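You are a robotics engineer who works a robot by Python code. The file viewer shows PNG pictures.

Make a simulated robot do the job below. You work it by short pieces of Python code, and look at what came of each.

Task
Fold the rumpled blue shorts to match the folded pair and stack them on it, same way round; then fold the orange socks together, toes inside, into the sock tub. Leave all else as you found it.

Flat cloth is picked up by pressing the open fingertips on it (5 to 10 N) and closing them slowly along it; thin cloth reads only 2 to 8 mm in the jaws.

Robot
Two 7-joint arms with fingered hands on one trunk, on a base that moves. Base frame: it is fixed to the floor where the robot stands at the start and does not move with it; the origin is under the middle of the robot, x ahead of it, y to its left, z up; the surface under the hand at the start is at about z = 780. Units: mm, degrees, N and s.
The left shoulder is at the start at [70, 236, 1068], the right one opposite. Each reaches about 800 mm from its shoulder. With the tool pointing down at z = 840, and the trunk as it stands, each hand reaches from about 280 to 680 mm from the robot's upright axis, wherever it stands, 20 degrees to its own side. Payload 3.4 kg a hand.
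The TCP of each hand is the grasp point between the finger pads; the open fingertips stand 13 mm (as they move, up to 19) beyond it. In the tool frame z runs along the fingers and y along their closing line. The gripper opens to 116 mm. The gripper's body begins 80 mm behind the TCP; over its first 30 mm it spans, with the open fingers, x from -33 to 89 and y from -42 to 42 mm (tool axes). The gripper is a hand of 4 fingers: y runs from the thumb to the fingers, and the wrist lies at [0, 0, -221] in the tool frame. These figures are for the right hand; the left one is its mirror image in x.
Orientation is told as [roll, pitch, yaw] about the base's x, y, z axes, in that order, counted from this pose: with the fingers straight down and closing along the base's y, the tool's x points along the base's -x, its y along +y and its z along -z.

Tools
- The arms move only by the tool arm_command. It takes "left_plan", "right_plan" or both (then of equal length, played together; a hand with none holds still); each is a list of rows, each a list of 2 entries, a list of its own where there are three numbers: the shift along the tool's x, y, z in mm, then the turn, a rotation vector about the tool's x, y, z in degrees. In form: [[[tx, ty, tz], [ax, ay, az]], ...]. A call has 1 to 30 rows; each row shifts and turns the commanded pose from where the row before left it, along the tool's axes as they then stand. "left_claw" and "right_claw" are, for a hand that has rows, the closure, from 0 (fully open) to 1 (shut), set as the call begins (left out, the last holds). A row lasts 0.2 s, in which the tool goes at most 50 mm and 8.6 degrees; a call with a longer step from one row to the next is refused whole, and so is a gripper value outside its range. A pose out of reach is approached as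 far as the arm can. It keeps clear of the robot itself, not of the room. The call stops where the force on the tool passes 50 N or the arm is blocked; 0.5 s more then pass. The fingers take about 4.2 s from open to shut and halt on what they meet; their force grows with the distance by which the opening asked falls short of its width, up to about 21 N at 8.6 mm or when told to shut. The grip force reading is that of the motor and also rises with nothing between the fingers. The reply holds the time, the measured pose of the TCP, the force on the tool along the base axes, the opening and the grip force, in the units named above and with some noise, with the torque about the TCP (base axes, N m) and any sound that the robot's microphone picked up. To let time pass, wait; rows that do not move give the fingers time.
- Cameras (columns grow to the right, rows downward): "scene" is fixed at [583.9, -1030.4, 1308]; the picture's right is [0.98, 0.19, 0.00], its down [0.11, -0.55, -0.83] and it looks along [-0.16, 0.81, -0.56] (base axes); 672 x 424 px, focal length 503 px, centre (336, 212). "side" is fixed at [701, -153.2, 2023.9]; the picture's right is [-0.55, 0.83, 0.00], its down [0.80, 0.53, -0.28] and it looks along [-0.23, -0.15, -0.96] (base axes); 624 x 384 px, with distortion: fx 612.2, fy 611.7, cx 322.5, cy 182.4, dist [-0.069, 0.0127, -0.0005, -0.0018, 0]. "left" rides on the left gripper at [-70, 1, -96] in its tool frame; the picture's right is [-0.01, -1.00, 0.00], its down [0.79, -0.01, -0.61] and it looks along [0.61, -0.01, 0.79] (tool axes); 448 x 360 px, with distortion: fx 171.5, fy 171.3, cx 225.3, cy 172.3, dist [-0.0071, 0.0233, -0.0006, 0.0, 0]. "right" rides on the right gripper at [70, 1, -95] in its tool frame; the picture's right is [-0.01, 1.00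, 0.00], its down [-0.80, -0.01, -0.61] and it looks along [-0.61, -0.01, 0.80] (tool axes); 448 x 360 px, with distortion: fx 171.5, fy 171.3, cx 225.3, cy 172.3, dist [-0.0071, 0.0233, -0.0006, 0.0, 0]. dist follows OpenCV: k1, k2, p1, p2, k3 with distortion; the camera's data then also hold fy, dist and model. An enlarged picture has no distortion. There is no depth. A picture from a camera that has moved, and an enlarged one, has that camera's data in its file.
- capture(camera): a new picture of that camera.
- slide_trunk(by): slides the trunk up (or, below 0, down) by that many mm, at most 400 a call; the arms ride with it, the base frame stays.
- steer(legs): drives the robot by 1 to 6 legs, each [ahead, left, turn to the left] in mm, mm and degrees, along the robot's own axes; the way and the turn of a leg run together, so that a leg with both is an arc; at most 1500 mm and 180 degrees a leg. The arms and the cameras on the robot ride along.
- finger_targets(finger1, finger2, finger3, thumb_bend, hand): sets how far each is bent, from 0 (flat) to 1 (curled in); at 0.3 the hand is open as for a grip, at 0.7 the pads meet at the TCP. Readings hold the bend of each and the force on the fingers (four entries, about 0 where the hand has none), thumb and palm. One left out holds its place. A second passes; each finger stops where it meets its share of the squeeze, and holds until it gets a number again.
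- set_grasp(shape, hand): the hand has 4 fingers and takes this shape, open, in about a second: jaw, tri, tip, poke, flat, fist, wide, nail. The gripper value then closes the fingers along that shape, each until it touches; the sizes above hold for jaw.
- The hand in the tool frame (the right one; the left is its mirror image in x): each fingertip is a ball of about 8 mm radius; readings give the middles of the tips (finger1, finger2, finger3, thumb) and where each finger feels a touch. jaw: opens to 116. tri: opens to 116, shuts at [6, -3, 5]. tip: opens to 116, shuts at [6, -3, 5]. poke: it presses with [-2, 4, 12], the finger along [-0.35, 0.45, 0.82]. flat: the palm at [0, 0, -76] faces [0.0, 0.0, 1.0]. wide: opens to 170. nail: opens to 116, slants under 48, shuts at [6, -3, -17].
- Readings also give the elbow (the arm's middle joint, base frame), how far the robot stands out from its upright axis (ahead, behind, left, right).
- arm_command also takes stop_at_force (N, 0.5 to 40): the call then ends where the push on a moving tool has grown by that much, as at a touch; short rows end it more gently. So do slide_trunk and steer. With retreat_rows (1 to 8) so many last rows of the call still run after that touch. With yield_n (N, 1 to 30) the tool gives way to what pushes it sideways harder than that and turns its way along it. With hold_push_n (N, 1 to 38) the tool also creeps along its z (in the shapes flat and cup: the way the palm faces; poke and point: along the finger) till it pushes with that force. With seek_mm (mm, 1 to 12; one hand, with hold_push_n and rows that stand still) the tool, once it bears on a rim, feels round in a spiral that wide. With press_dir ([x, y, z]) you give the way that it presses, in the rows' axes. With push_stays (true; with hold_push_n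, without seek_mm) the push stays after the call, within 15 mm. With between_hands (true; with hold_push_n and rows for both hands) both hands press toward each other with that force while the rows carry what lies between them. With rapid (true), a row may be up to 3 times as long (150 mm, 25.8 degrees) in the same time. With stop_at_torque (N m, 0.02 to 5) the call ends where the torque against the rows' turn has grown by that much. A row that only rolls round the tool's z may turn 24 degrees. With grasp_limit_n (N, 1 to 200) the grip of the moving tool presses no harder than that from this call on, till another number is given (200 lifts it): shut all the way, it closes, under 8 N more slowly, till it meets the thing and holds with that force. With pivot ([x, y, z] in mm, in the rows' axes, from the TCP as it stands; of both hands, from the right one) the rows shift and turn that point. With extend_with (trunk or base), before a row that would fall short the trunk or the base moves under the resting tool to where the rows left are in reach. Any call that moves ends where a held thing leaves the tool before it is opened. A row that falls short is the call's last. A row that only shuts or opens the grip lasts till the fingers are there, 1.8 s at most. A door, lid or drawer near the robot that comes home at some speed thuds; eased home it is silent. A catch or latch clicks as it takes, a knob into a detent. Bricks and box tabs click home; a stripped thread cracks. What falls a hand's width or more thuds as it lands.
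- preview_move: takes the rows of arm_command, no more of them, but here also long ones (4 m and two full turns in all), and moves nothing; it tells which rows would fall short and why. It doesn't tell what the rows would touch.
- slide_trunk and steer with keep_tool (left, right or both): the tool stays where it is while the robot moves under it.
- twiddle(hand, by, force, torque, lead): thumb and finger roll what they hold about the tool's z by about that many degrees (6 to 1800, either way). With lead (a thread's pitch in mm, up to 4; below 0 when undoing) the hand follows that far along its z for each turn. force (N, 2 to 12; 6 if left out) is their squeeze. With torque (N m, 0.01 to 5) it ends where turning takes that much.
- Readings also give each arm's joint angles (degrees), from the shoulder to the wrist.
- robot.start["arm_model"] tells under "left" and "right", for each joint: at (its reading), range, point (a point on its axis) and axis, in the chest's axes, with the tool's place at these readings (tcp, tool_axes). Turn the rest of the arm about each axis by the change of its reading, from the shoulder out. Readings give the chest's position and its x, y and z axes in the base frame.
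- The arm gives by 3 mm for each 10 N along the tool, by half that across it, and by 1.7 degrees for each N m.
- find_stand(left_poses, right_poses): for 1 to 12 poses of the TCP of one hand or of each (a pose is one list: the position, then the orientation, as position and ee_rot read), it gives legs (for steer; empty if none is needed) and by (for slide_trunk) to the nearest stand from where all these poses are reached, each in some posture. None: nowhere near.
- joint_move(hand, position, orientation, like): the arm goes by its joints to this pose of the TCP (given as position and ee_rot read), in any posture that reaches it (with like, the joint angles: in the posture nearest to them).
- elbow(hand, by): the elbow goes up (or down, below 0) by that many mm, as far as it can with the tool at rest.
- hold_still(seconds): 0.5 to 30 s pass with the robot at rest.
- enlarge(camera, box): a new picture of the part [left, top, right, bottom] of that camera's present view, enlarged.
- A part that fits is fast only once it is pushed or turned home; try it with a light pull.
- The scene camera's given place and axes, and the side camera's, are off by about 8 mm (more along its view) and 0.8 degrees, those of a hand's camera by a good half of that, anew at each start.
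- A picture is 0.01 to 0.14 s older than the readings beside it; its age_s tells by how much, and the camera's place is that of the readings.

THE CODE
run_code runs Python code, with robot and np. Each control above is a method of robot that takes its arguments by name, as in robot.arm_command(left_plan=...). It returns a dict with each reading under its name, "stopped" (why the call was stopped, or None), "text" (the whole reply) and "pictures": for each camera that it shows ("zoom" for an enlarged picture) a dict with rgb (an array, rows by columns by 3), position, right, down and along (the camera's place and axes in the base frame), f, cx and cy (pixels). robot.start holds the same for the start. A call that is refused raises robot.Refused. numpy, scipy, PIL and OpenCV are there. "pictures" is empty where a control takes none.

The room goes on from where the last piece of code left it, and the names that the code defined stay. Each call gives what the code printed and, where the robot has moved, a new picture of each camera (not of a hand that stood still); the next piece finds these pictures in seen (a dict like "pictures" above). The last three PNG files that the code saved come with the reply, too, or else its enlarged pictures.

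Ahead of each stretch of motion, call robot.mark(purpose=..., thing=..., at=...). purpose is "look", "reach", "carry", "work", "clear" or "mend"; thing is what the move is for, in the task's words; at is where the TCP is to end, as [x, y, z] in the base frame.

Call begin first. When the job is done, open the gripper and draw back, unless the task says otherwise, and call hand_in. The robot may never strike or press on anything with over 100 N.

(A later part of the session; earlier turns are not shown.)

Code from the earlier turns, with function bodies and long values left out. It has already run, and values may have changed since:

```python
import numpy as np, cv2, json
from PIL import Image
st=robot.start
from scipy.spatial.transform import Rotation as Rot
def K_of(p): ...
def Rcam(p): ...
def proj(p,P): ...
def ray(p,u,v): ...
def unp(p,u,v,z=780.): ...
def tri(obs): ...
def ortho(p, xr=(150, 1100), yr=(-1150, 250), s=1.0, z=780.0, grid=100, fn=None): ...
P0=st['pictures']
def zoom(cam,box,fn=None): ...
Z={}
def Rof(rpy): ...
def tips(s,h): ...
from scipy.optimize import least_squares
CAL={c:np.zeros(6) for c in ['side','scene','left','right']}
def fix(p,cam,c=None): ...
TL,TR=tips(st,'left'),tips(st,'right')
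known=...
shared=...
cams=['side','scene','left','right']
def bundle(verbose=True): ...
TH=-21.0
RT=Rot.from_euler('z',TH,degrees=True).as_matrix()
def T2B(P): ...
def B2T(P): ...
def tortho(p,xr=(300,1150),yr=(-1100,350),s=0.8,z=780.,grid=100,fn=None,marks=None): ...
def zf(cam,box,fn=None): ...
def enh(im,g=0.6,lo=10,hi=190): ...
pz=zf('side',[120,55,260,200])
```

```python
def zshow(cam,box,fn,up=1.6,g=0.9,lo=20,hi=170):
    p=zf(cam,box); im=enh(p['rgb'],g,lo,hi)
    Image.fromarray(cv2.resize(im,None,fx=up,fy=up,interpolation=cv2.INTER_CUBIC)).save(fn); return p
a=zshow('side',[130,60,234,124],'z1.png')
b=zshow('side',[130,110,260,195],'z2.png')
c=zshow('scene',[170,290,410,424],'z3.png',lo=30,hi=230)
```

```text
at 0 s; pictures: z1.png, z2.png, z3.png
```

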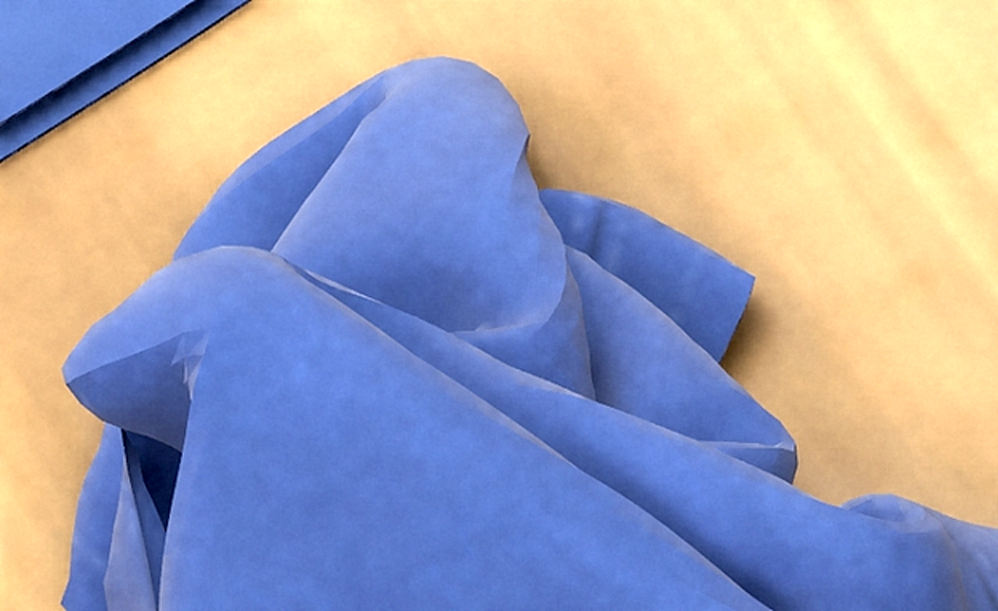

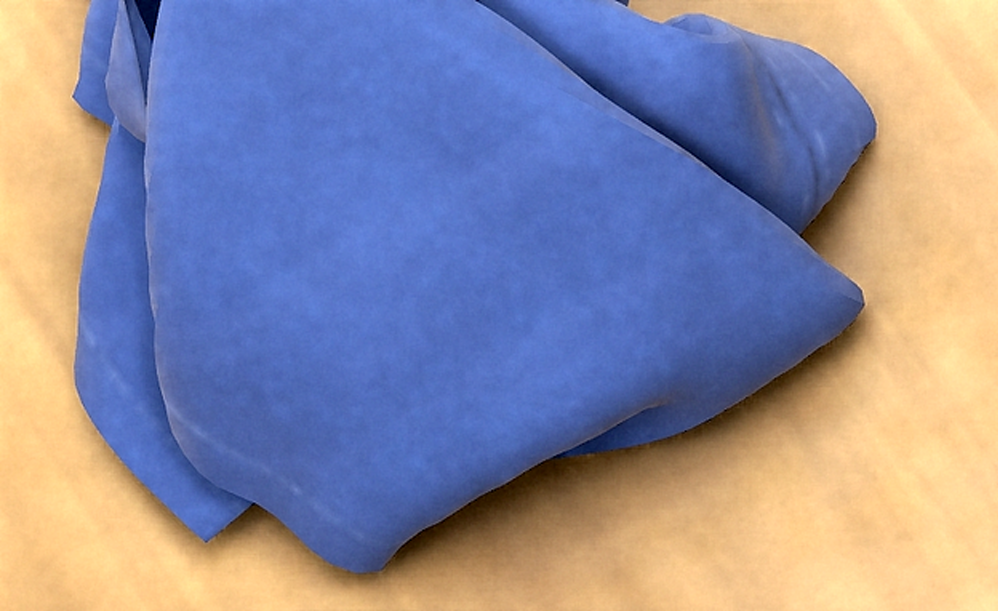

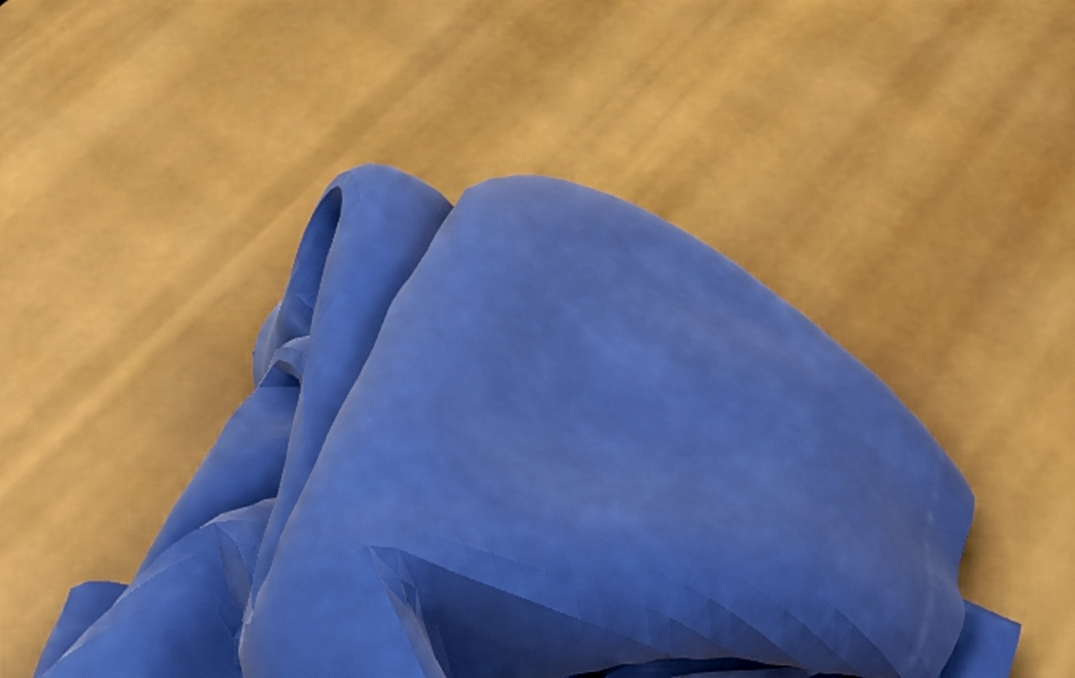

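```python
sd=fix(P0['side'],'side');lf=fix(P0['left'],'left');rt=fix(P0['right'],'right')
print(tri([(sd,511,246),(lf,192,141)]))
for uv in [(437,206),(412,200),(420,178),(470,115),(577,180),(575,200),(440,243)]: print(uv,unp(sd,*uv,z=260).round())
for uv in [(178,135),(179,165),(250,158),(249,178)]: print(uv,unp(lf,*uv,z=260).round())
S=dict(st)
def upd(r):
    global S
    for k,v in r.items():
        if k not in('pictures',): S[k]=v
    return r
def RofT(yaw=0,pitch=0,roll=0):
    "tool orientation from table-frame rpy"
    return RT@Rof([roll,pitch,yaw])
def rpy_of(R): return Rot.from_matrix(R@np.diag([-1.,1,-1])).as_euler('xyz',degrees=True)
def cur(h): return np.array(S[h+'_position'],float),Rof(S[h+'_ee_rot'])
def show(r=None):
    if r is not None and r.get('stopped'): print('STOPPED:',r['stopped'])
    x,y,hd=S['robot x, y, heading'];print('t',S['clock'],'robot T',B2T([x,y,0])[:2].round(),round(hd-TH,1),'chest z',S['chest position'][2])
    for h in('left','right'):
        p,R=cur(h)
        print(h,'T',B2T(p).round(1),'rpyT',rpy_of(RT.T@R).round(1),'F',B2T(S[h+'_ft_force']).round(1),'w',S[h+'_gripper_width'],'gf',S[h+'_grip_force'],'ff',S[h+'_finger forces'],'q',S[h+'_joint angles'],'el',B2T(S[h+'_elbow']).round())
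AM=st['arm_model']
def fk(h,q):
    m=AM[h];R=np.eye(3);t=np.zeros(3);pts=[]
    for i in range(7):
        a=np.array(m['axis'][i]);p=np.array(m['point'][i]);pts.append(R@p+t)
        Ri=Rot.from_rotvec(a/np.linalg.norm(a)*np.radians(q[i]-m['at'][i])).as_matrix()
        t=t+R@(p-Ri@p);R=R@Ri
    return R@np.array(m['tcp'])+t,R@np.array(m['tool_axes']).T,pts
def ik(h,P,R,q0,stand=None,chestz=None,w=0.02):
    "P in table frame, R base-frame tool orientation; stand=(X',Y',heading rel table)"
    if stand is None:
        c=np.array(S['chest position']);C=np.array(S['chest axes']).T
    else:
        c=T2B([stand[0],stand[1],1068]);C=Rot.from_euler('z',TH+stand[2],degrees=True).as_matrix()
    if chestz: c=c.copy();c[2]=chestz
    p=C.T@(T2B(P)-c);Rr=C.T@R;rg=np.array(AM[h]['range'])
    def f(q):
        a,b,_=fk(h,q);return np.concatenate([a-p,200*Rot.from_matrix(b@Rr.T).as_rotvec(),w*(q-q0)])
    s=least_squares(f,np.clip(q0,rg[:,0]+3.1,rg[:,1]-3.1),bounds=(rg[:,0]+3,rg[:,1]-3))
    el=B2T(C@fk(h,s.x)[2][3]+c)
    return s.x,np.linalg.norm(s.fun[:6]),el
def path_rows(h,wps,n=None,step=42,astep=7.5,start=None,smooth=True):
    "wps: list of (P table, R base or None). returns dense pose list"
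    p,R=cur(h) if start is None else start
    Ps=[p];Rs=[R]
    for P,Rw in wps: Ps.append(T2B(P));Rs.append(Rs[-1] if Rw is None else Rw)
    d=[max(np.linalg.norm(Ps[i+1]-Ps[i])/step,np.degrees(Rot.from_matrix(Rs[i].T@Rs[i+1]).magnitude())/astep,1e-3) for i in range(len(wps))]
    return Ps,Rs,d
def sample(Ps,Rs,d,n):
    s=np.concatenate([[0],np.cumsum(d)]);out=[]
    for t in np.linspace(0,s[-1],n+1):
        i=min(np.searchsorted(s,t,side='right')-1,len(d)-1);a=(t-s[i])/d[i]
        out.append((Ps[i]*(1-a)+Ps[i+1]*a,Rs[i]@Rot.from_rotvec(a*Rot.from_matrix(Rs[i].T@Rs[i+1]).as_rotvec()).as_matrix()))
    return out
def torows(poses):
    return [[(a[1].T@(b[0]-a[0])).round(2).tolist(),np.degrees(Rot.from_matrix(a[1].T@b[1]).as_rotvec()).round(3).tolist()] for a,b in zip(poses[:-1],poses[1:])]
def plan(L=None,R=None,step=42,astep=7.5,nmin=1):
    W={h:path_rows(h,w,step=step,astep=astep) for h,w in(('left',L),('right',R)) if w is not None}
    if len(W)==2 and len(L)==len(R):
        d=list(np.maximum(W['left'][2],W['right'][2]));W={h:(W[h][0],W[h][1],d) for h in W}
    n=max(nmin,max(int(np.ceil(sum(w[2]))) for w in W.values()))
    return {h+'_plan':torows(sample(*W[h],n)) for h in W}
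def prev(**k):
    pl=plan(**k);n=len(next(iter(pl.values())))
    if n>30: pl=plan(**{**k,'step':k.get('step',42)*n/29,'astep':k.get('astep',7.5)*n/29})
    r=robot.preview_move(**pl);print(n,'rows:',r['text'][:900]);return r
def go(L=None,R=None,step=42,astep=7.5,nmin=1,hold=0,lc=None,rc=None,quiet=False,**kw):
    pl=plan(L,R,step,astep,nmin)
    for k in pl: pl[k]+= [[[0,0,0],[0,0,0]]]*hold
    n=len(next(iter(pl.values())));nc=int(np.ceil(n/30));m=int(np.ceil(n/nc))
    if lc is not None: kw['left_claw']=lc
    if rc is not None: kw['right_claw']=rc
    for i in range(0,n,m):
        r=upd(robot.arm_command(**{k:v[i:i+m] for k,v in pl.items()},**kw))
        if r['stopped']: break
    if not quiet: show(r)
    return r
def mark(p,thing,P): robot.mark(purpose=p,thing=thing,at=[float(round(x)) for x in T2B(P)])
show()
for h in('left','right'): print(fk(h,S[h+'_joint angles'])[0])
```

```text
(array([ 99.52537472, 137.9063168 , 185.93720138]), [array([1.4, 1.6]), array([1. , 0.3])])
(437, 206) [ 140. -125.  260.]
(412, 200) [ 166. -197.  260.]
(420, 178) [  93. -213.  260.]
(470, 115) [-171. -190.  260.]
(577, 180) [-171.  192.  260.]
(575, 200) [-111.  216.  260.]
(440, 243) [231. -60. 260.]
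(178, 135) [175. 201. 260.]
(179, 165) [-25. 228. 260.]
(250, 158) [  26. -207.  260.]
(249, 178) [-129. -214.  260.]
t 0.0 robot T [2. 0.] 20.9 chest z 1067.8
left T [ 496.9  131.1 1035.1] rpyT [ 0.  0. 21.] F [0. 0. 0.] w 115.9 gf 0.1 ff [0.0, 0.1, 0.0, 0.0, 0.0, 0.1] q [121.2, -10.0, -107.6, 42.6, -52.8, 98.0, -39.5] el [ 223.  259. 1198.]
right T [ 447.8 -220.7  948.4] rpyT [ 0.   0.  21.1] F [0. 0. 0.] w 115.9 gf 0.0 ff [0.0, 0.0, 0.0, 0.0, 0.0, 0.0] q [24.4, 107.9, -10.8, 126.2, 111.5, -91.7, -59.0] el [ 237. -442. 1151.]
[506.33957832 -52.17618868 -30.03277151]
[ 334.88684078 -363.40001902 -116.28509942]
at 0 s; pictures: none, as the robot has not moved
```

```python
p=zf('left',[140,130,448,360],'z1.png')
tortho(lf,xr=(-1200,800),yr=(-1600,700),s=0.4,z=0,grid=200,fn='o1.png')
tortho(sd,xr=(-1200,800),yr=(-1600,700),s=0.4,z=0,grid=200,fn='o2.png')
print(B2T(unp(fix(P0['scene'],'scene'),14,241,0)))
```

```text
[-1130.89355448    26.14315949     0.        ]
at 0 s; pictures: z1.png, o1.png, o2.png
```

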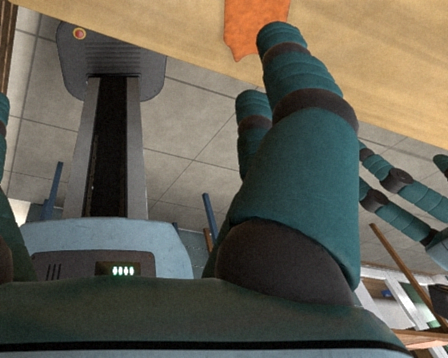

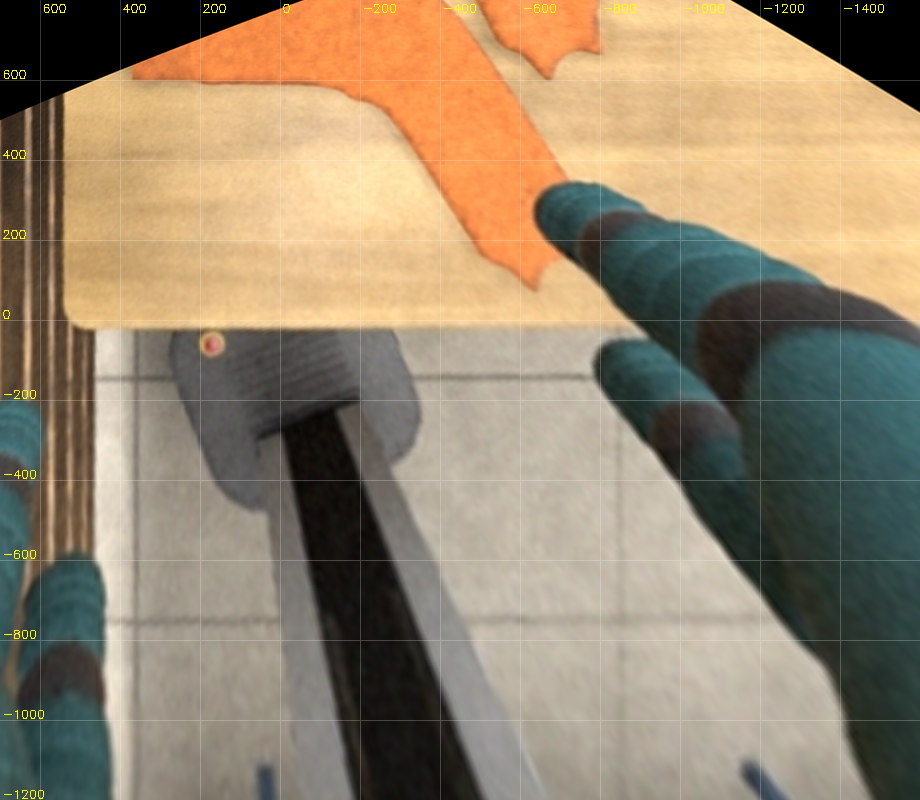

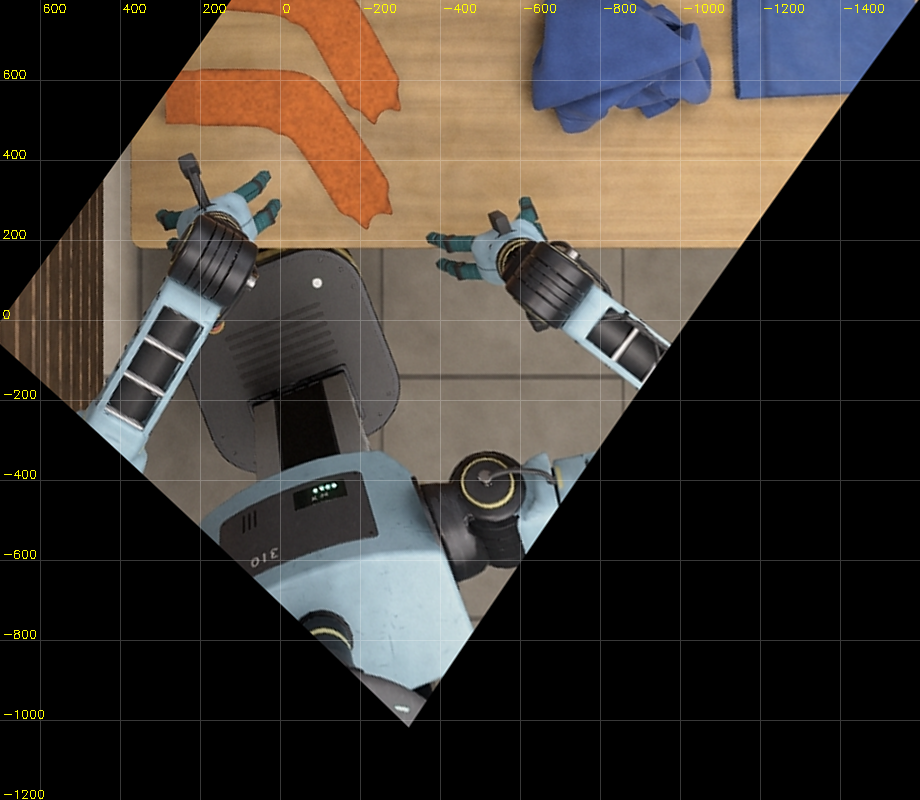

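```python
def leg_to(X,Y,hd):
    x,y,h0=S['robot x, y, heading'];d=T2B([X,Y,0])[:2]-[x,y];th=hd+TH-h0
    a=np.radians(h0+th/2);k=1 if abs(th)<1e-3 else np.radians(th/2)/np.sin(np.radians(th/2))
    return [float(k*(d[0]*np.cos(a)+d[1]*np.sin(a))),float(k*(-d[0]*np.sin(a)+d[1]*np.cos(a))),float(th)]
mark('reach','rumpled blue shorts',[469,-766,948])
lg=leg_to(130,-400,0);print(lg)
r=upd(robot.steer(legs=[lg]));show(r)
```

```text
[53.98201775991286, -419.3619660342022, -20.9]
t 2.9 robot T [ 128. -399.] -0.2 chest z 1067.8
left T [ 638.9 -452.  1035.3] rpyT [ 0.   0.1 -0. ] F [-0.9 -0.5  0. ] w 115.9 gf 0.1 ff [0.0, 0.1, 0.1, 0.1, 0.1, 0.0] q [121.2, -9.8, -107.6, 42.9, -52.8, 98.1, -39.4] el [ 429. -236. 1198.]
right T [ 467.4 -763.2  949.3] rpyT [-0.1  0.1  0.1] F [ 0.2 -0.3  0.6] w 115.9 gf 0.0 ff [0.1, 0.0, 0.0, 0.0, 0.1, 0.0] q [24.2, 107.8, -10.5, 126.2, 111.6, -91.9, -58.9] el [ 192. -897. 1151.]
at 3 s; pictures: scene, right, left, side
```

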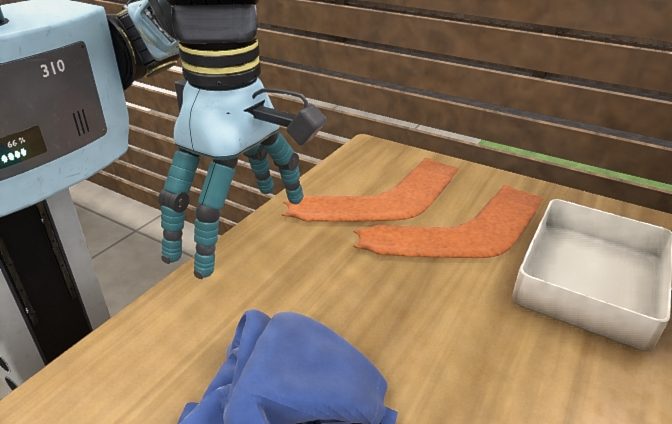

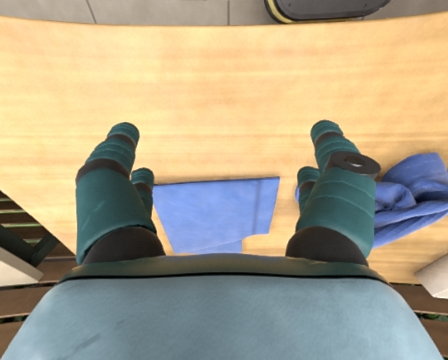

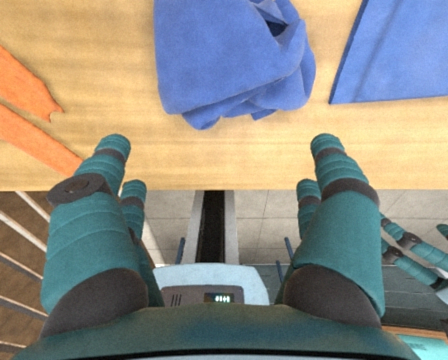

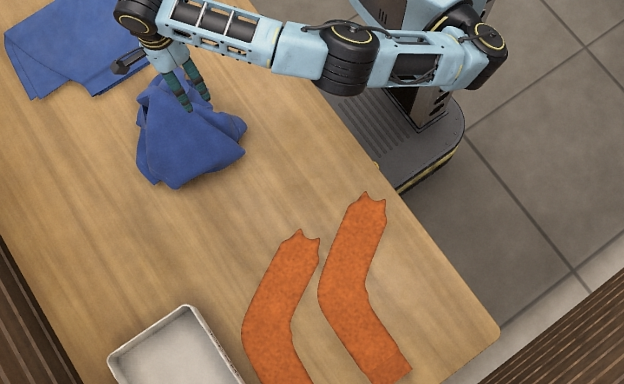

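```python
P1=dict(seen)
L1=zshow('left',[150,0,330,140],'z1.png',up=2.2,lo=40,hi=255)
R1=zshow('right',[140,160,300,260],'z2.png',up=2.2,lo=60,hi=255,g=1.3)
tortho(fix(seen['right'],'right'),xr=(300,1150),yr=(-1600,-200),s=0.75,fn='o1.png')
```

```text
at 3 s; pictures: z1.png, z2.png, o1.png
```

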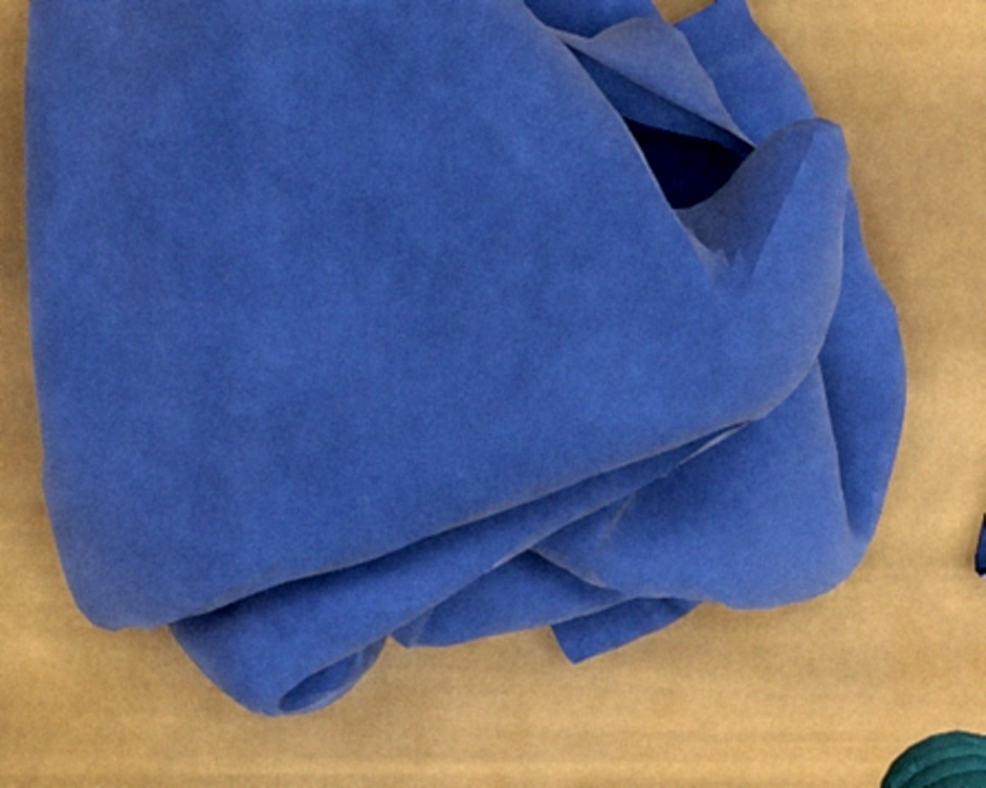

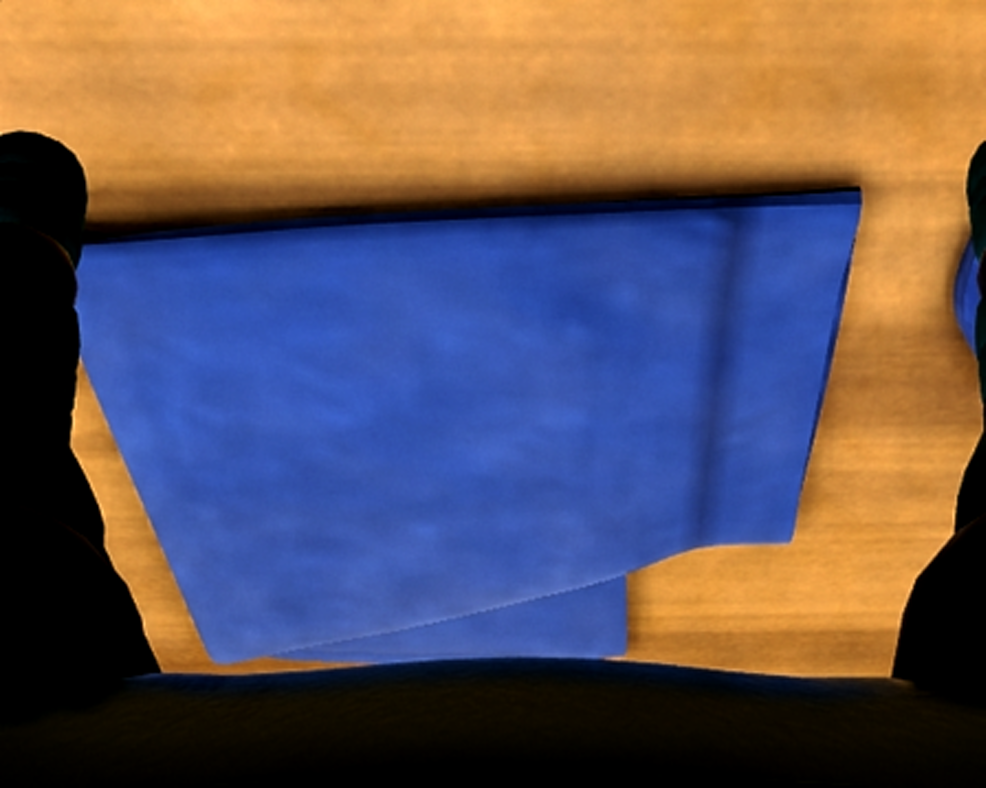

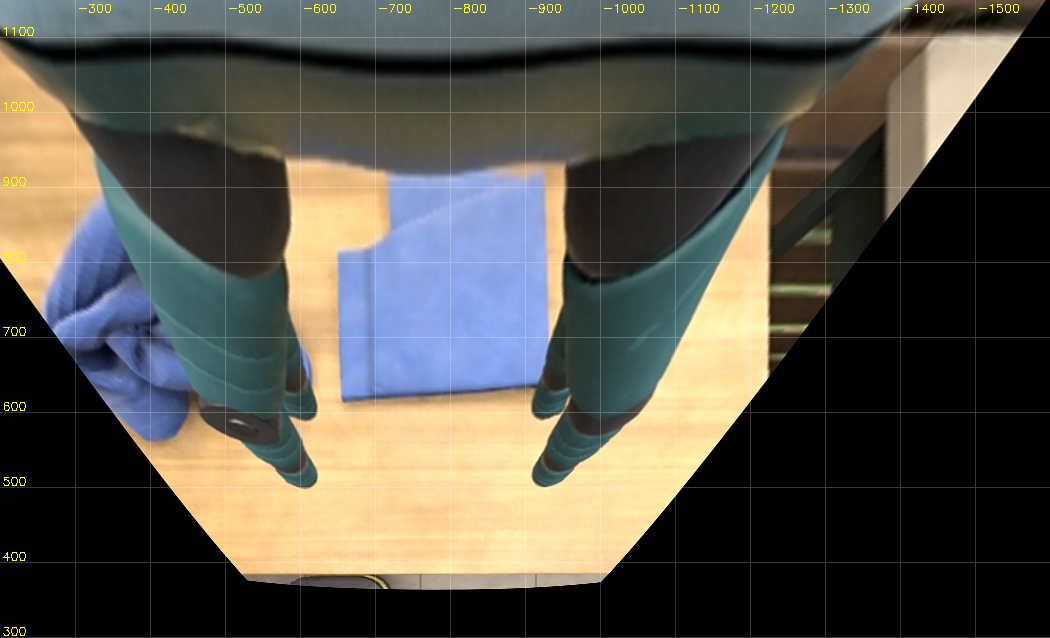

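```python
R2=zshow('right',[360,140,448,250],'z1.png',up=2.2,lo=30,hi=255,g=1.0)
L2=zshow('left',[220,80,300,140],'z2.png',up=2.2,lo=30,hi=255,g=0.9)
print(tri([(a,755/1.6,277/1.6),(L1,575/2.2,663/2.2)]),B2T(tri([(a,755/1.6,277/1.6),(L1,575/2.2,663/2.2)])[0]))
for uv in [(755,277),(722,362),(600,200),(545,190),(575,265)]: print(B2T(unp(a,uv[0]/1.6,uv[1]/1.6,783)).round())
for uv in [(575,663),(552,626),(695,603)]: print(B2T(unp(L1,uv[0]/2.2,uv[1]/2.2,783)).round())
```

```text
(array([ 362.99994399, -688.84031741,  799.84277512]), [array([-0.3,  1.5]), array([0.3, 0.5])]) [ 585.74793464 -513.0002917   799.84277512]
[ 584. -522.  783.]
[ 602. -508.  783.]
[ 603. -560.  783.]
[ 613. -570.  783.]
[ 617. -549.  783.]
[ 580. -516.  783.]
[ 594. -506.  783.]
[ 602. -557.  783.]
at 3 s; pictures: z1.png, z2.png
```

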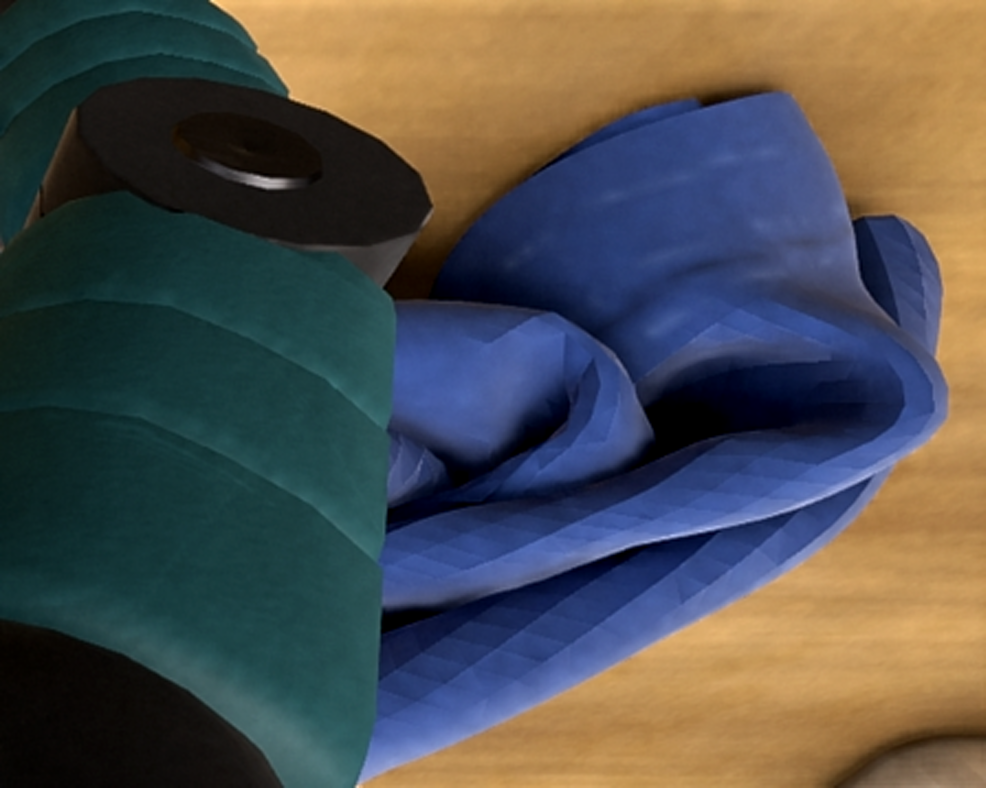

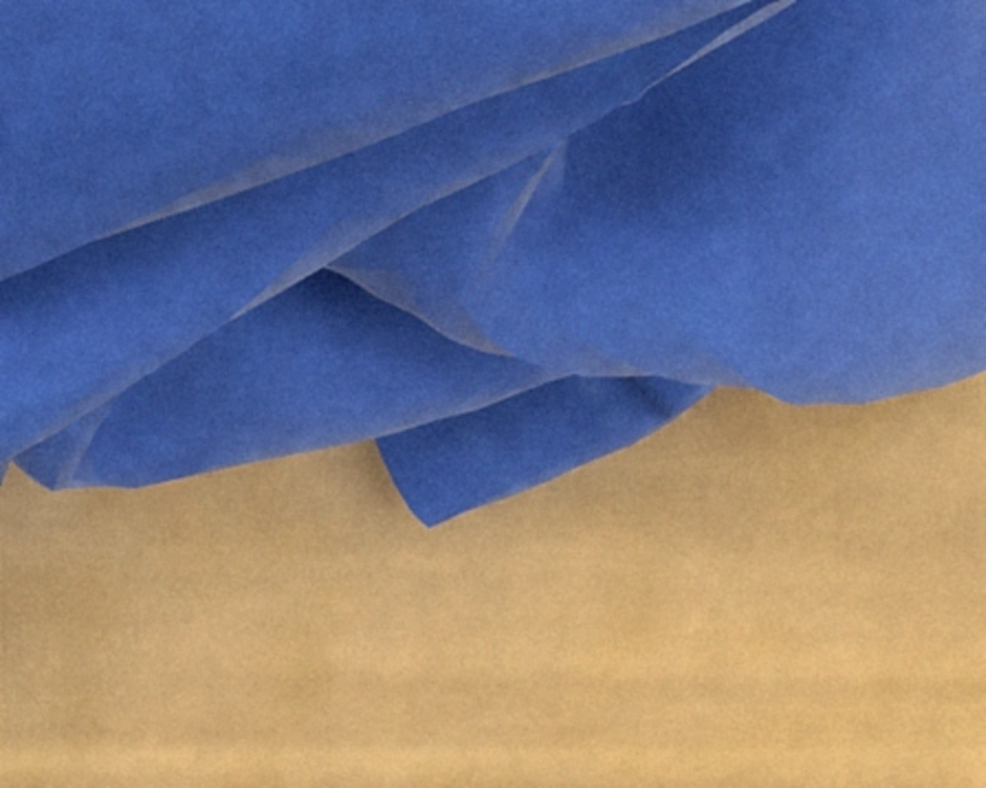

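```python
def tool(zdir,ydir):
    "base-frame tool orientation from table-frame finger direction z and closing direction y"
    z=np.array(zdir,float);z/=np.linalg.norm(z);y=np.array(ydir,float);y-=z*(y@z);y/=np.linalg.norm(y)
    return RT@np.stack([np.cross(y,z),y,z],1)
def dirv(az,el): az,el=np.radians([az,el]);return np.array([np.cos(az)*np.cos(el),np.sin(az)*np.cos(el),np.sin(el)])
qR=np.array(S['right_joint angles']);qL=np.array(S['left_joint angles'])
for nm,P,R in [('A',[590,-520,790],RofT(25)),('C',[590,-530,790],RofT(-65)),('Ct',[590,-530,790],tool(dirv(25,-50),dirv(25,40))),('pre',[520,-560,870],tool(dirv(25,-50),dirv(25,40)))]:
    q,e,el=ik('right',P,R,qR);print(nm,q.round(),round(e,1),el.round())
for nm,P,R in [('w',[520,-120,1050],RofT(0)),('w',[560,-150,1000],tool(dirv(-60,-30),dirv(30,0))),('w',[560,-150,1000],tool(dirv(-60,-30),dirv(210,0)))]:
    q,e,el=ik('left',P,R,qL);print(nm,q.round(),round(e,1),el.round())
```

```text
A [-63. 144.  49. 109. 104. -56. -53.] 27.3 [ 416. -776. 1158.]
C [-63. 144.  49. 108. 105. -57.  36.] 22.0 [ 416. -776. 1158.]
Ct [ 12.  41. -30. 132.  28. -76.  25.] 0.0 [ 266. -803.  863.]
pre [ 32.  64. -34. 141.  60. -79.  36.] 40.1 [ 291. -872.  968.]
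w [ 137.   63. -107.  109.  -62.  107.  -43.] 0.0 [ 305.   71. 1170.]
w [ 126.  101. -114.  124.  -51.   55. -134.] 0.0 [ 183.  112. 1041.]
w [ 115.  100. -104.  124.  -49.   53.   45.] 0.0 [ 181.  113. 1052.]
at 3 s; pictures: none, as the robot has not moved
```

```python
rng=np.random.default_rng(0)
def iks(h,P,R,n=40,stand=None,chestz=None,pr=True):
    rg=np.array(AM[h]['range']);out=[]
    for i in range(n):
        q0=rng.uniform(rg[:,0]+10,rg[:,1]-10)
        q,e,el=ik(h,P,R,q0,stand,chestz,w=0.003)
        if e<2: out.append((np.min(np.minimum(q-rg[:,0],rg[:,1]-q)),q,el))
    out.sort(key=lambda t:-t[0])
    if pr:
        for m,q,el in out[:8]: print('  ',round(m),q.round(),el.round())
    return out
print('A');_=iks('right',[590,-520,790],RofT(25))
print('Ct');_=iks('right',[590,-530,790],tool(dirv(25,-50),dirv(25,40)))
_=prev(R=[([530,-545,880],RofT(25)),([590,-520,790],None)])
_=prev(R=[([530,-555,870],tool(dirv(25,-55),dirv(25,35))),([590,-530,790],None)])
```

```text
A
   31 [ 85.  38. -93. 101.  85. -84. -51.] [ 431. -778. 1044.]
   30 [ 83.  38. -92. 101.  84. -85. -51.] [ 430. -778. 1039.]
   27 [ 80.  38. -88. 101. -99.  88. 128.] [ 429. -778. 1028.]
   10 [  57.   32.  -60.  101.   64. -105.  -57.] [ 411. -758.  946.]
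   3 [ 125.   17. -144.  101.  -56.   49.  119.] [ 431. -699. 1200.]
   3 [  48.   27.  -49.  101.   55. -112.  -61.] [ 400. -737.  913.]
   3 [ 125.   17. -144.  101.  -56.   49.  119.] [ 431. -699. 1200.]
   3 [  48.   27.  -49.  101.   55. -112.  -61.] [ 400. -737.  913.]
Ct
   12 [  46.   61.  -67.  132. -145.   62. -131.] [ 318. -859.  967.]
   12 [  71.   63.  -94.  132. -144.   56. -120.] [ 340. -864. 1018.]
   12 [ 33.  57. -54. 132.  34. -66.  42.] [ 304. -850.  936.]
   12 [ 31.  56. -52. 132.  33. -67.  42.] [ 302. -849.  932.]
   12 [ 26.  54. -47. 132.  33. -69.  39.] [ 295. -842.  918.]
   12 [ 12.  42. -31. 132.  29. -76.  26.] [ 267. -806.  865.]
   12 [  8.  37. -27. 132.  27. -78.  21.] [ 257. -787.  848.]
   12 [ -4.   0.  -9. 132.  10. -90. -13.] [ 209. -630.  793.]
9 rows: right hand would fall short: row 9 (row 9: the arm would meet the other arm; short by 30.0 mm and 0.0 degrees; the last pose is in reach with the trunk moved by 50.0 mm; with extend_with the robot looks for a place from which the rows are in reach)
right fingertips at the last pose, as now bent (base frame): [[340.0, -632.0, 786.0], [378.0, -630.0, 786.0], [387.0, -761.0, 786.0], [349.0, -764.0, 786.0]]
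13 rows: right hand would fall short: row 8, 9, 10 (row 8: joint 4 at its end (1 is at the shoulder); short by 4.0 mm and 1.0 degrees; another posture of the arm reaches the last pose; with extend_with the robot looks for a place from which the rows are in reach)
right fingertips at the last pose, as now bent (base frame): [[415.0, -683.0, 825.0], [418.0, -721.0, 825.0], [310.0, -729.0, 749.0], [307.0, -691.0, 749.0]]
at 3 s; pictures: scene, side
```

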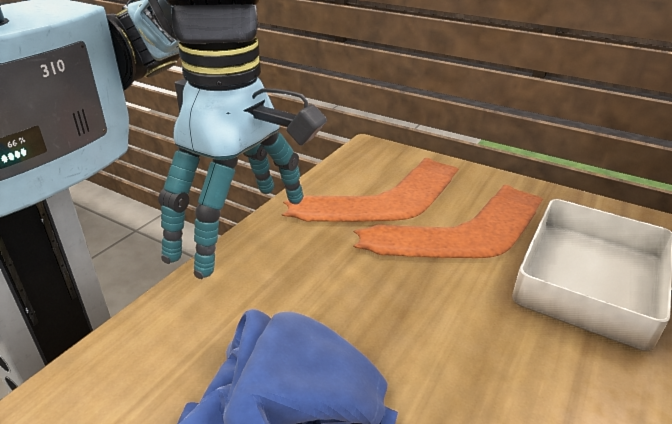

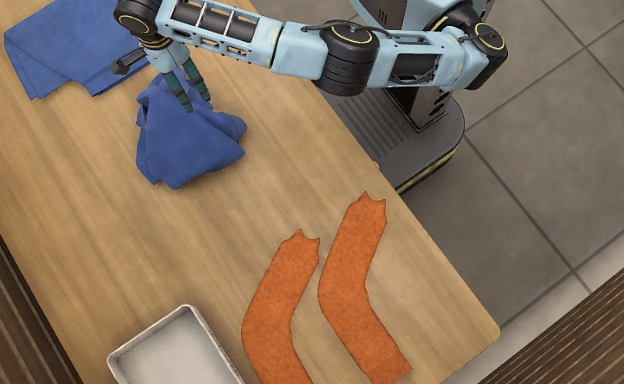

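```python
RG=tool(dirv(25,-62),dirv(25,28))
LW=tool(dirv(-80,-65),dirv(190,0))
k=dict(L=[([620,-250,1035],tool(dirv(-80,-78),dirv(150,0))),([600,-130,1020],LW)],R=[([510,-680,915],tool(dirv(25,-78),dirv(55,12))),([545,-552,868],RG)])
r=prev(**k)
if 'short' not in r['text']:
    mark('reach','waist corner of the rumpled blue shorts',[545,-552,868])
    r=go(**k,rc=0.45)
```

```text
14 rows: every row is in reach
left fingertips at the last pose, as now bent (base frame): [[450.0, -309.0, 1008.0], [443.0, -343.0, 1024.0], [573.0, -368.0, 1024.0], [579.0, -334.0, 1008.0]]
right fingertips at the last pose, as now bent (base frame): [[369.0, -688.0, 895.0], [372.0, -726.0, 895.0], [255.0, -734.0, 833.0], [253.0, -696.0, 833.0]]
t 7.0 robot T [ 128. -399.] -0.2 chest z 1068.2
left T [ 598.6 -130.4 1020.7] rpyT [1.000e-01 2.490e+01 1.002e+02] F [ 0.  -0.6 -0.4] w 115.9 gf 0.1 ff [0.1, 0.1, 0.0, 0.0, 0.0, 0.0] q [138.3, 64.3, -123.1, 95.9, -50.1, 84.1, 38.1] el [ 303.   73. 1163.]
right T [ 545.1 -552.1  868.1] rpyT [ 28.1   0.1 -64.8] F [ 0.9 -0.3  0.5] w 63.9 gf 0.1 ff [0.0, 0.0, 0.1, 0.0, 0.1, 0.0] q [-31.2, 133.4, 28.5, 140.0, 77.7, -38.6, 62.7] el [ 323. -824. 1225.]
at 7 s; pictures: scene, right, left, side
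```

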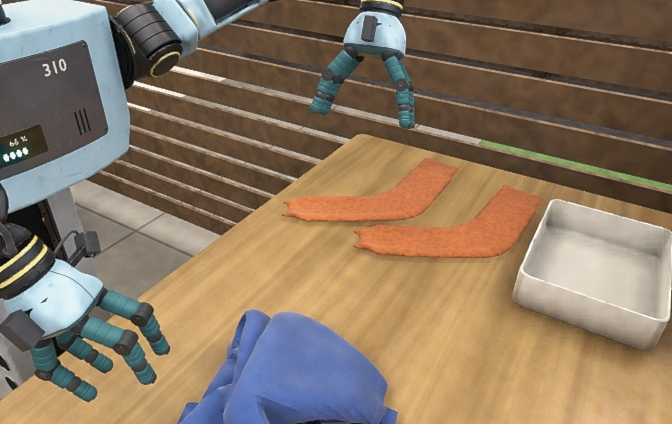

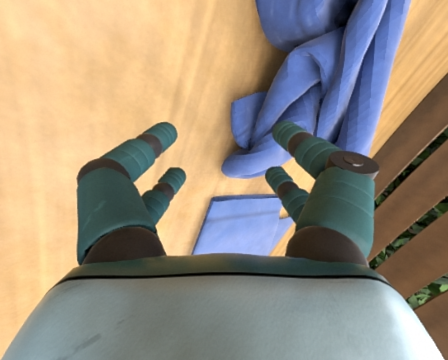

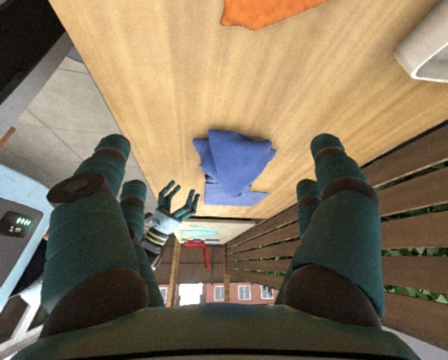

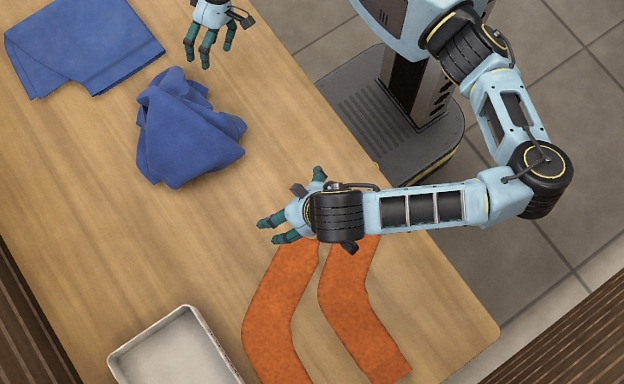

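```python
R3=zshow('right',[205,70,325,190],'z1.png',up=2.2,lo=30,hi=255,g=1.1)
L3=zshow('left',[180,115,290,210],'z2.png',up=2.2,lo=20,hi=220,g=0.8)
R4=zshow('right',[220,0,420,160],'z3.png',up=2.2,lo=30,hi=255,g=1.1)
```

```text
at 7 s; pictures: z1.png, z2.png, z3.png
```

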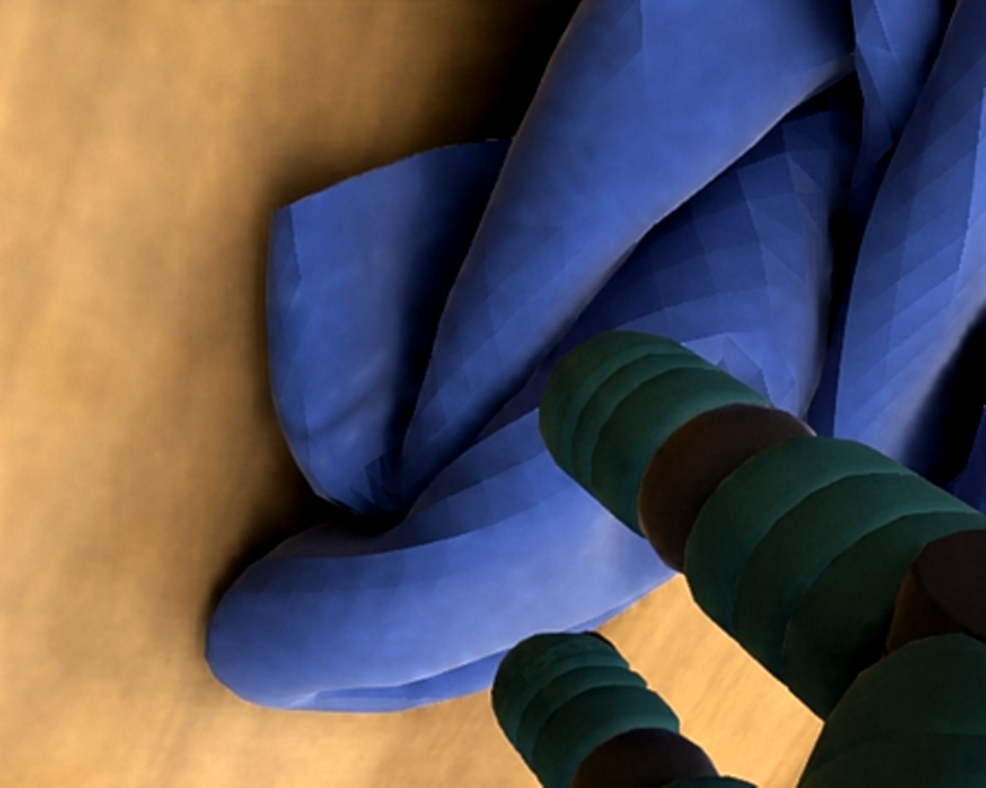

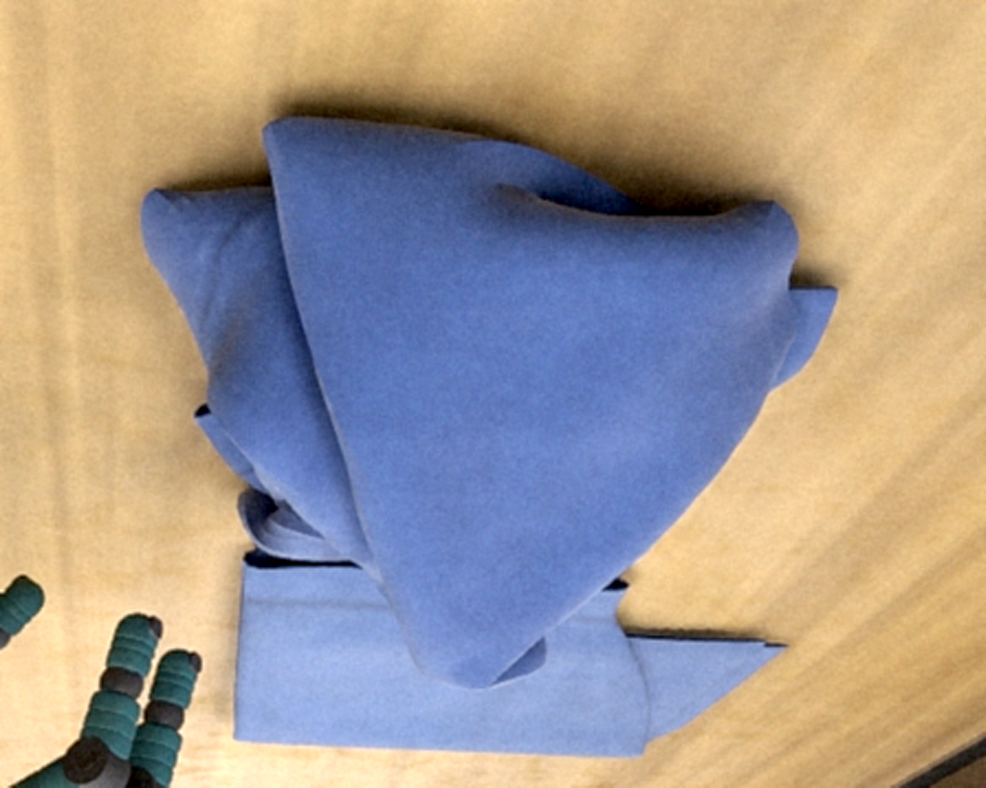

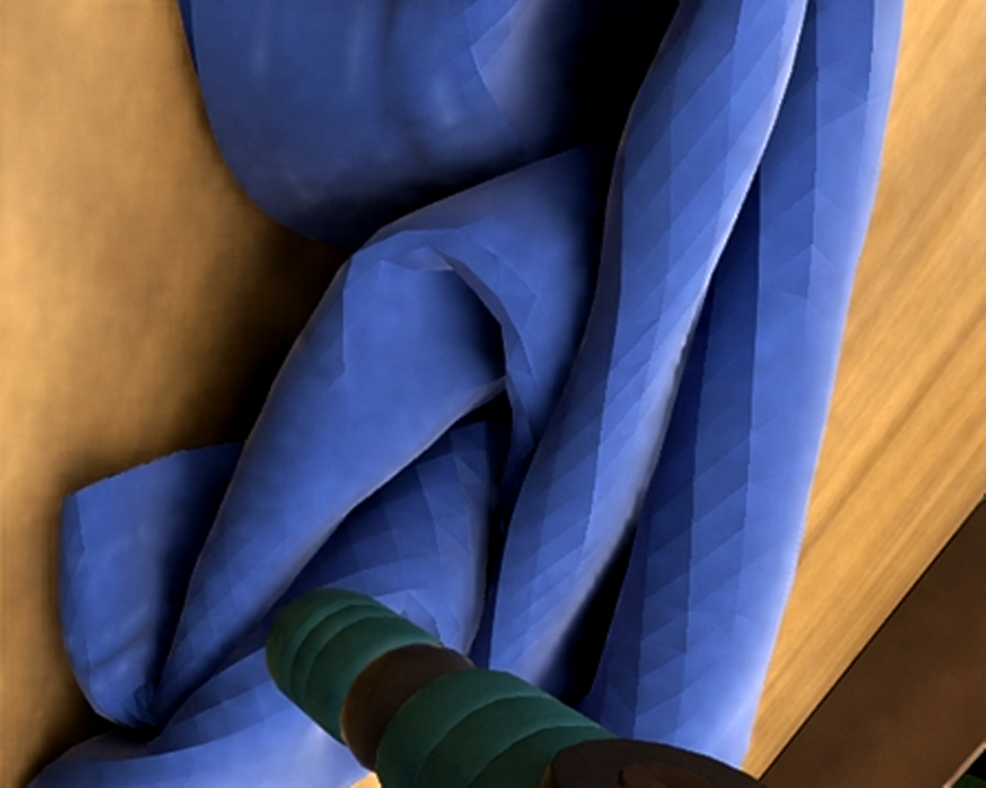

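```python
def T3(*obs):
    X,e=tri([(p,u/k,v/k) for p,u,v,k in obs]);print(B2T(X).round(1),[x.tolist() for x in e]);return B2T(X)
T3((R3,278,210,2.2),(L3,197,413,2.2),(L1,575,663,2.2),(a,755,277,1.6))
T3((R3,278,210,2.2),(L1,575,663,2.2))
T3((R3,305,428,2.2),(L2,668,415,2.2),(a,603,205,1.6))
T3((R4,440,255,2.2),(L2,75,475,2.2),(a,790,448,1.6))
for z in (780,790,800,810,820): print(z,[B2T(unp(R3,u/2.2,v/2.2,z)).round()[:2].tolist() for u,v in [(278,210),(505,140),(450,290),(400,480),(320,495)]])
print(S['right_fingertips'])
```

```text
[ 583.8 -515.7  793.8] [[7.2, 1.7], [-1.3, -2.1], [2.4, 0.0], [3.1, 0.3]]
[ 582.7 -515.3  790.6] [[0.6, -2.7], [1.2, -0.1]]
[ 602.9 -549.4  796. ] [[1.5, 4.0], [1.9, -2.5], [6.4, 2.4]]
[ 605.7 -456.5  833.9] [[0.8, -5.4], [3.2, 0.5], [-2.8, 0.5]]
780 [[590.0, -517.0], [631.0, -491.0], [634.0, -518.0], [644.0, -557.0], [625.0, -565.0]]
790 [[583.0, -516.0], [622.0, -492.0], [625.0, -518.0], [634.0, -555.0], [616.0, -561.0]]
800 [[577.0, -516.0], [613.0, -493.0], [616.0, -517.0], [625.0, -552.0], [608.0, -558.0]]
810 [[570.0, -515.0], [604.0, -494.0], [607.0, -517.0], [615.0, -549.0], [599.0, -555.0]]
820 [[564.0, -515.0], [595.0, -495.0], [598.0, -516.0], [605.0, -547.0], [590.0, -552.0]]
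[[19.8, 39.5, 4.3], [-18.8, 38.9, 5.0], [-18.7, -39.8, 5.0], [18.6, -39.8, 5.3]]
at 7 s; pictures: none, as the robot has not moved
```

```python
Z0=[[0,0,0],[0,0,0]]
def Rt(az,tilt): return tool(dirv(az,-90+tilt),dirv(az,tilt))
def tcp_from_far(F,R,half): 
    RTt=RT.T@R; return np.array(F,float)-half*RTt[:,1]-5*RTt[:,2]
F=np.array([617.5,-526.5,0]);n=dirv(30,0)
W=[]
for back,z,t in [(32,817,20),(5,806,10),(0,798,4)]:
    R=Rt(30,t);W.append((tcp_from_far(F-back*n+[0,0,z],R,26),R))
print([w[0].round() for w in W])
r=prev(R=W,step=16,astep=4)
if 'short' not in r['text']:
    mark('reach','waist corner of the rumpled blue shorts',W[-1][0]-[0,0,6])
    r=go(R=W,step=16,astep=4,rc=0.69)
    R5=zshow('right',[150,90,330,230],'z1.png',up=2.0,lo=20,hi=255,g=0.9)
```

```text
[array([ 567., -556.,  813.]), array([ 590., -542.,  806.]), array([ 595., -540.,  801.])]
8 rows: every row is in reach
right fingertips at the last pose, as now bent (base frame): [[398.0, -692.0, 799.0], [403.0, -730.0, 799.0], [325.0, -742.0, 794.0], [319.0, -705.0, 794.0]]
t 9.7 robot T [ 128. -399.] -0.2 chest z 1067.8
left T [ 598.6 -130.3 1020.7] rpyT [1.000e-01 2.490e+01 1.002e+02] F [-0.7  0.1  0. ] w 115.9 gf 0.1 ff [0.0, 0.0, 0.1, 0.1, 0.0, 0.0] q [138.4, 64.3, -123.1, 95.9, -50.1, 84.2, 38.2] el [ 303.   73. 1162.]
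right T [ 594.  -540.5  801.1] rpyT [  4.2  -0.3 -60.2] F [-0.4  0.1  0.7] w 35.5 gf 0.0 ff [0.0, 0.0, 0.0, 0.0, 0.0, 0.1] q [-62.0, 146.4, 48.4, 106.8, 104.5, -57.3, 31.8] el [ 419. -768. 1164.]
at 10 s; pictures: scene, right, side, z1.png
```

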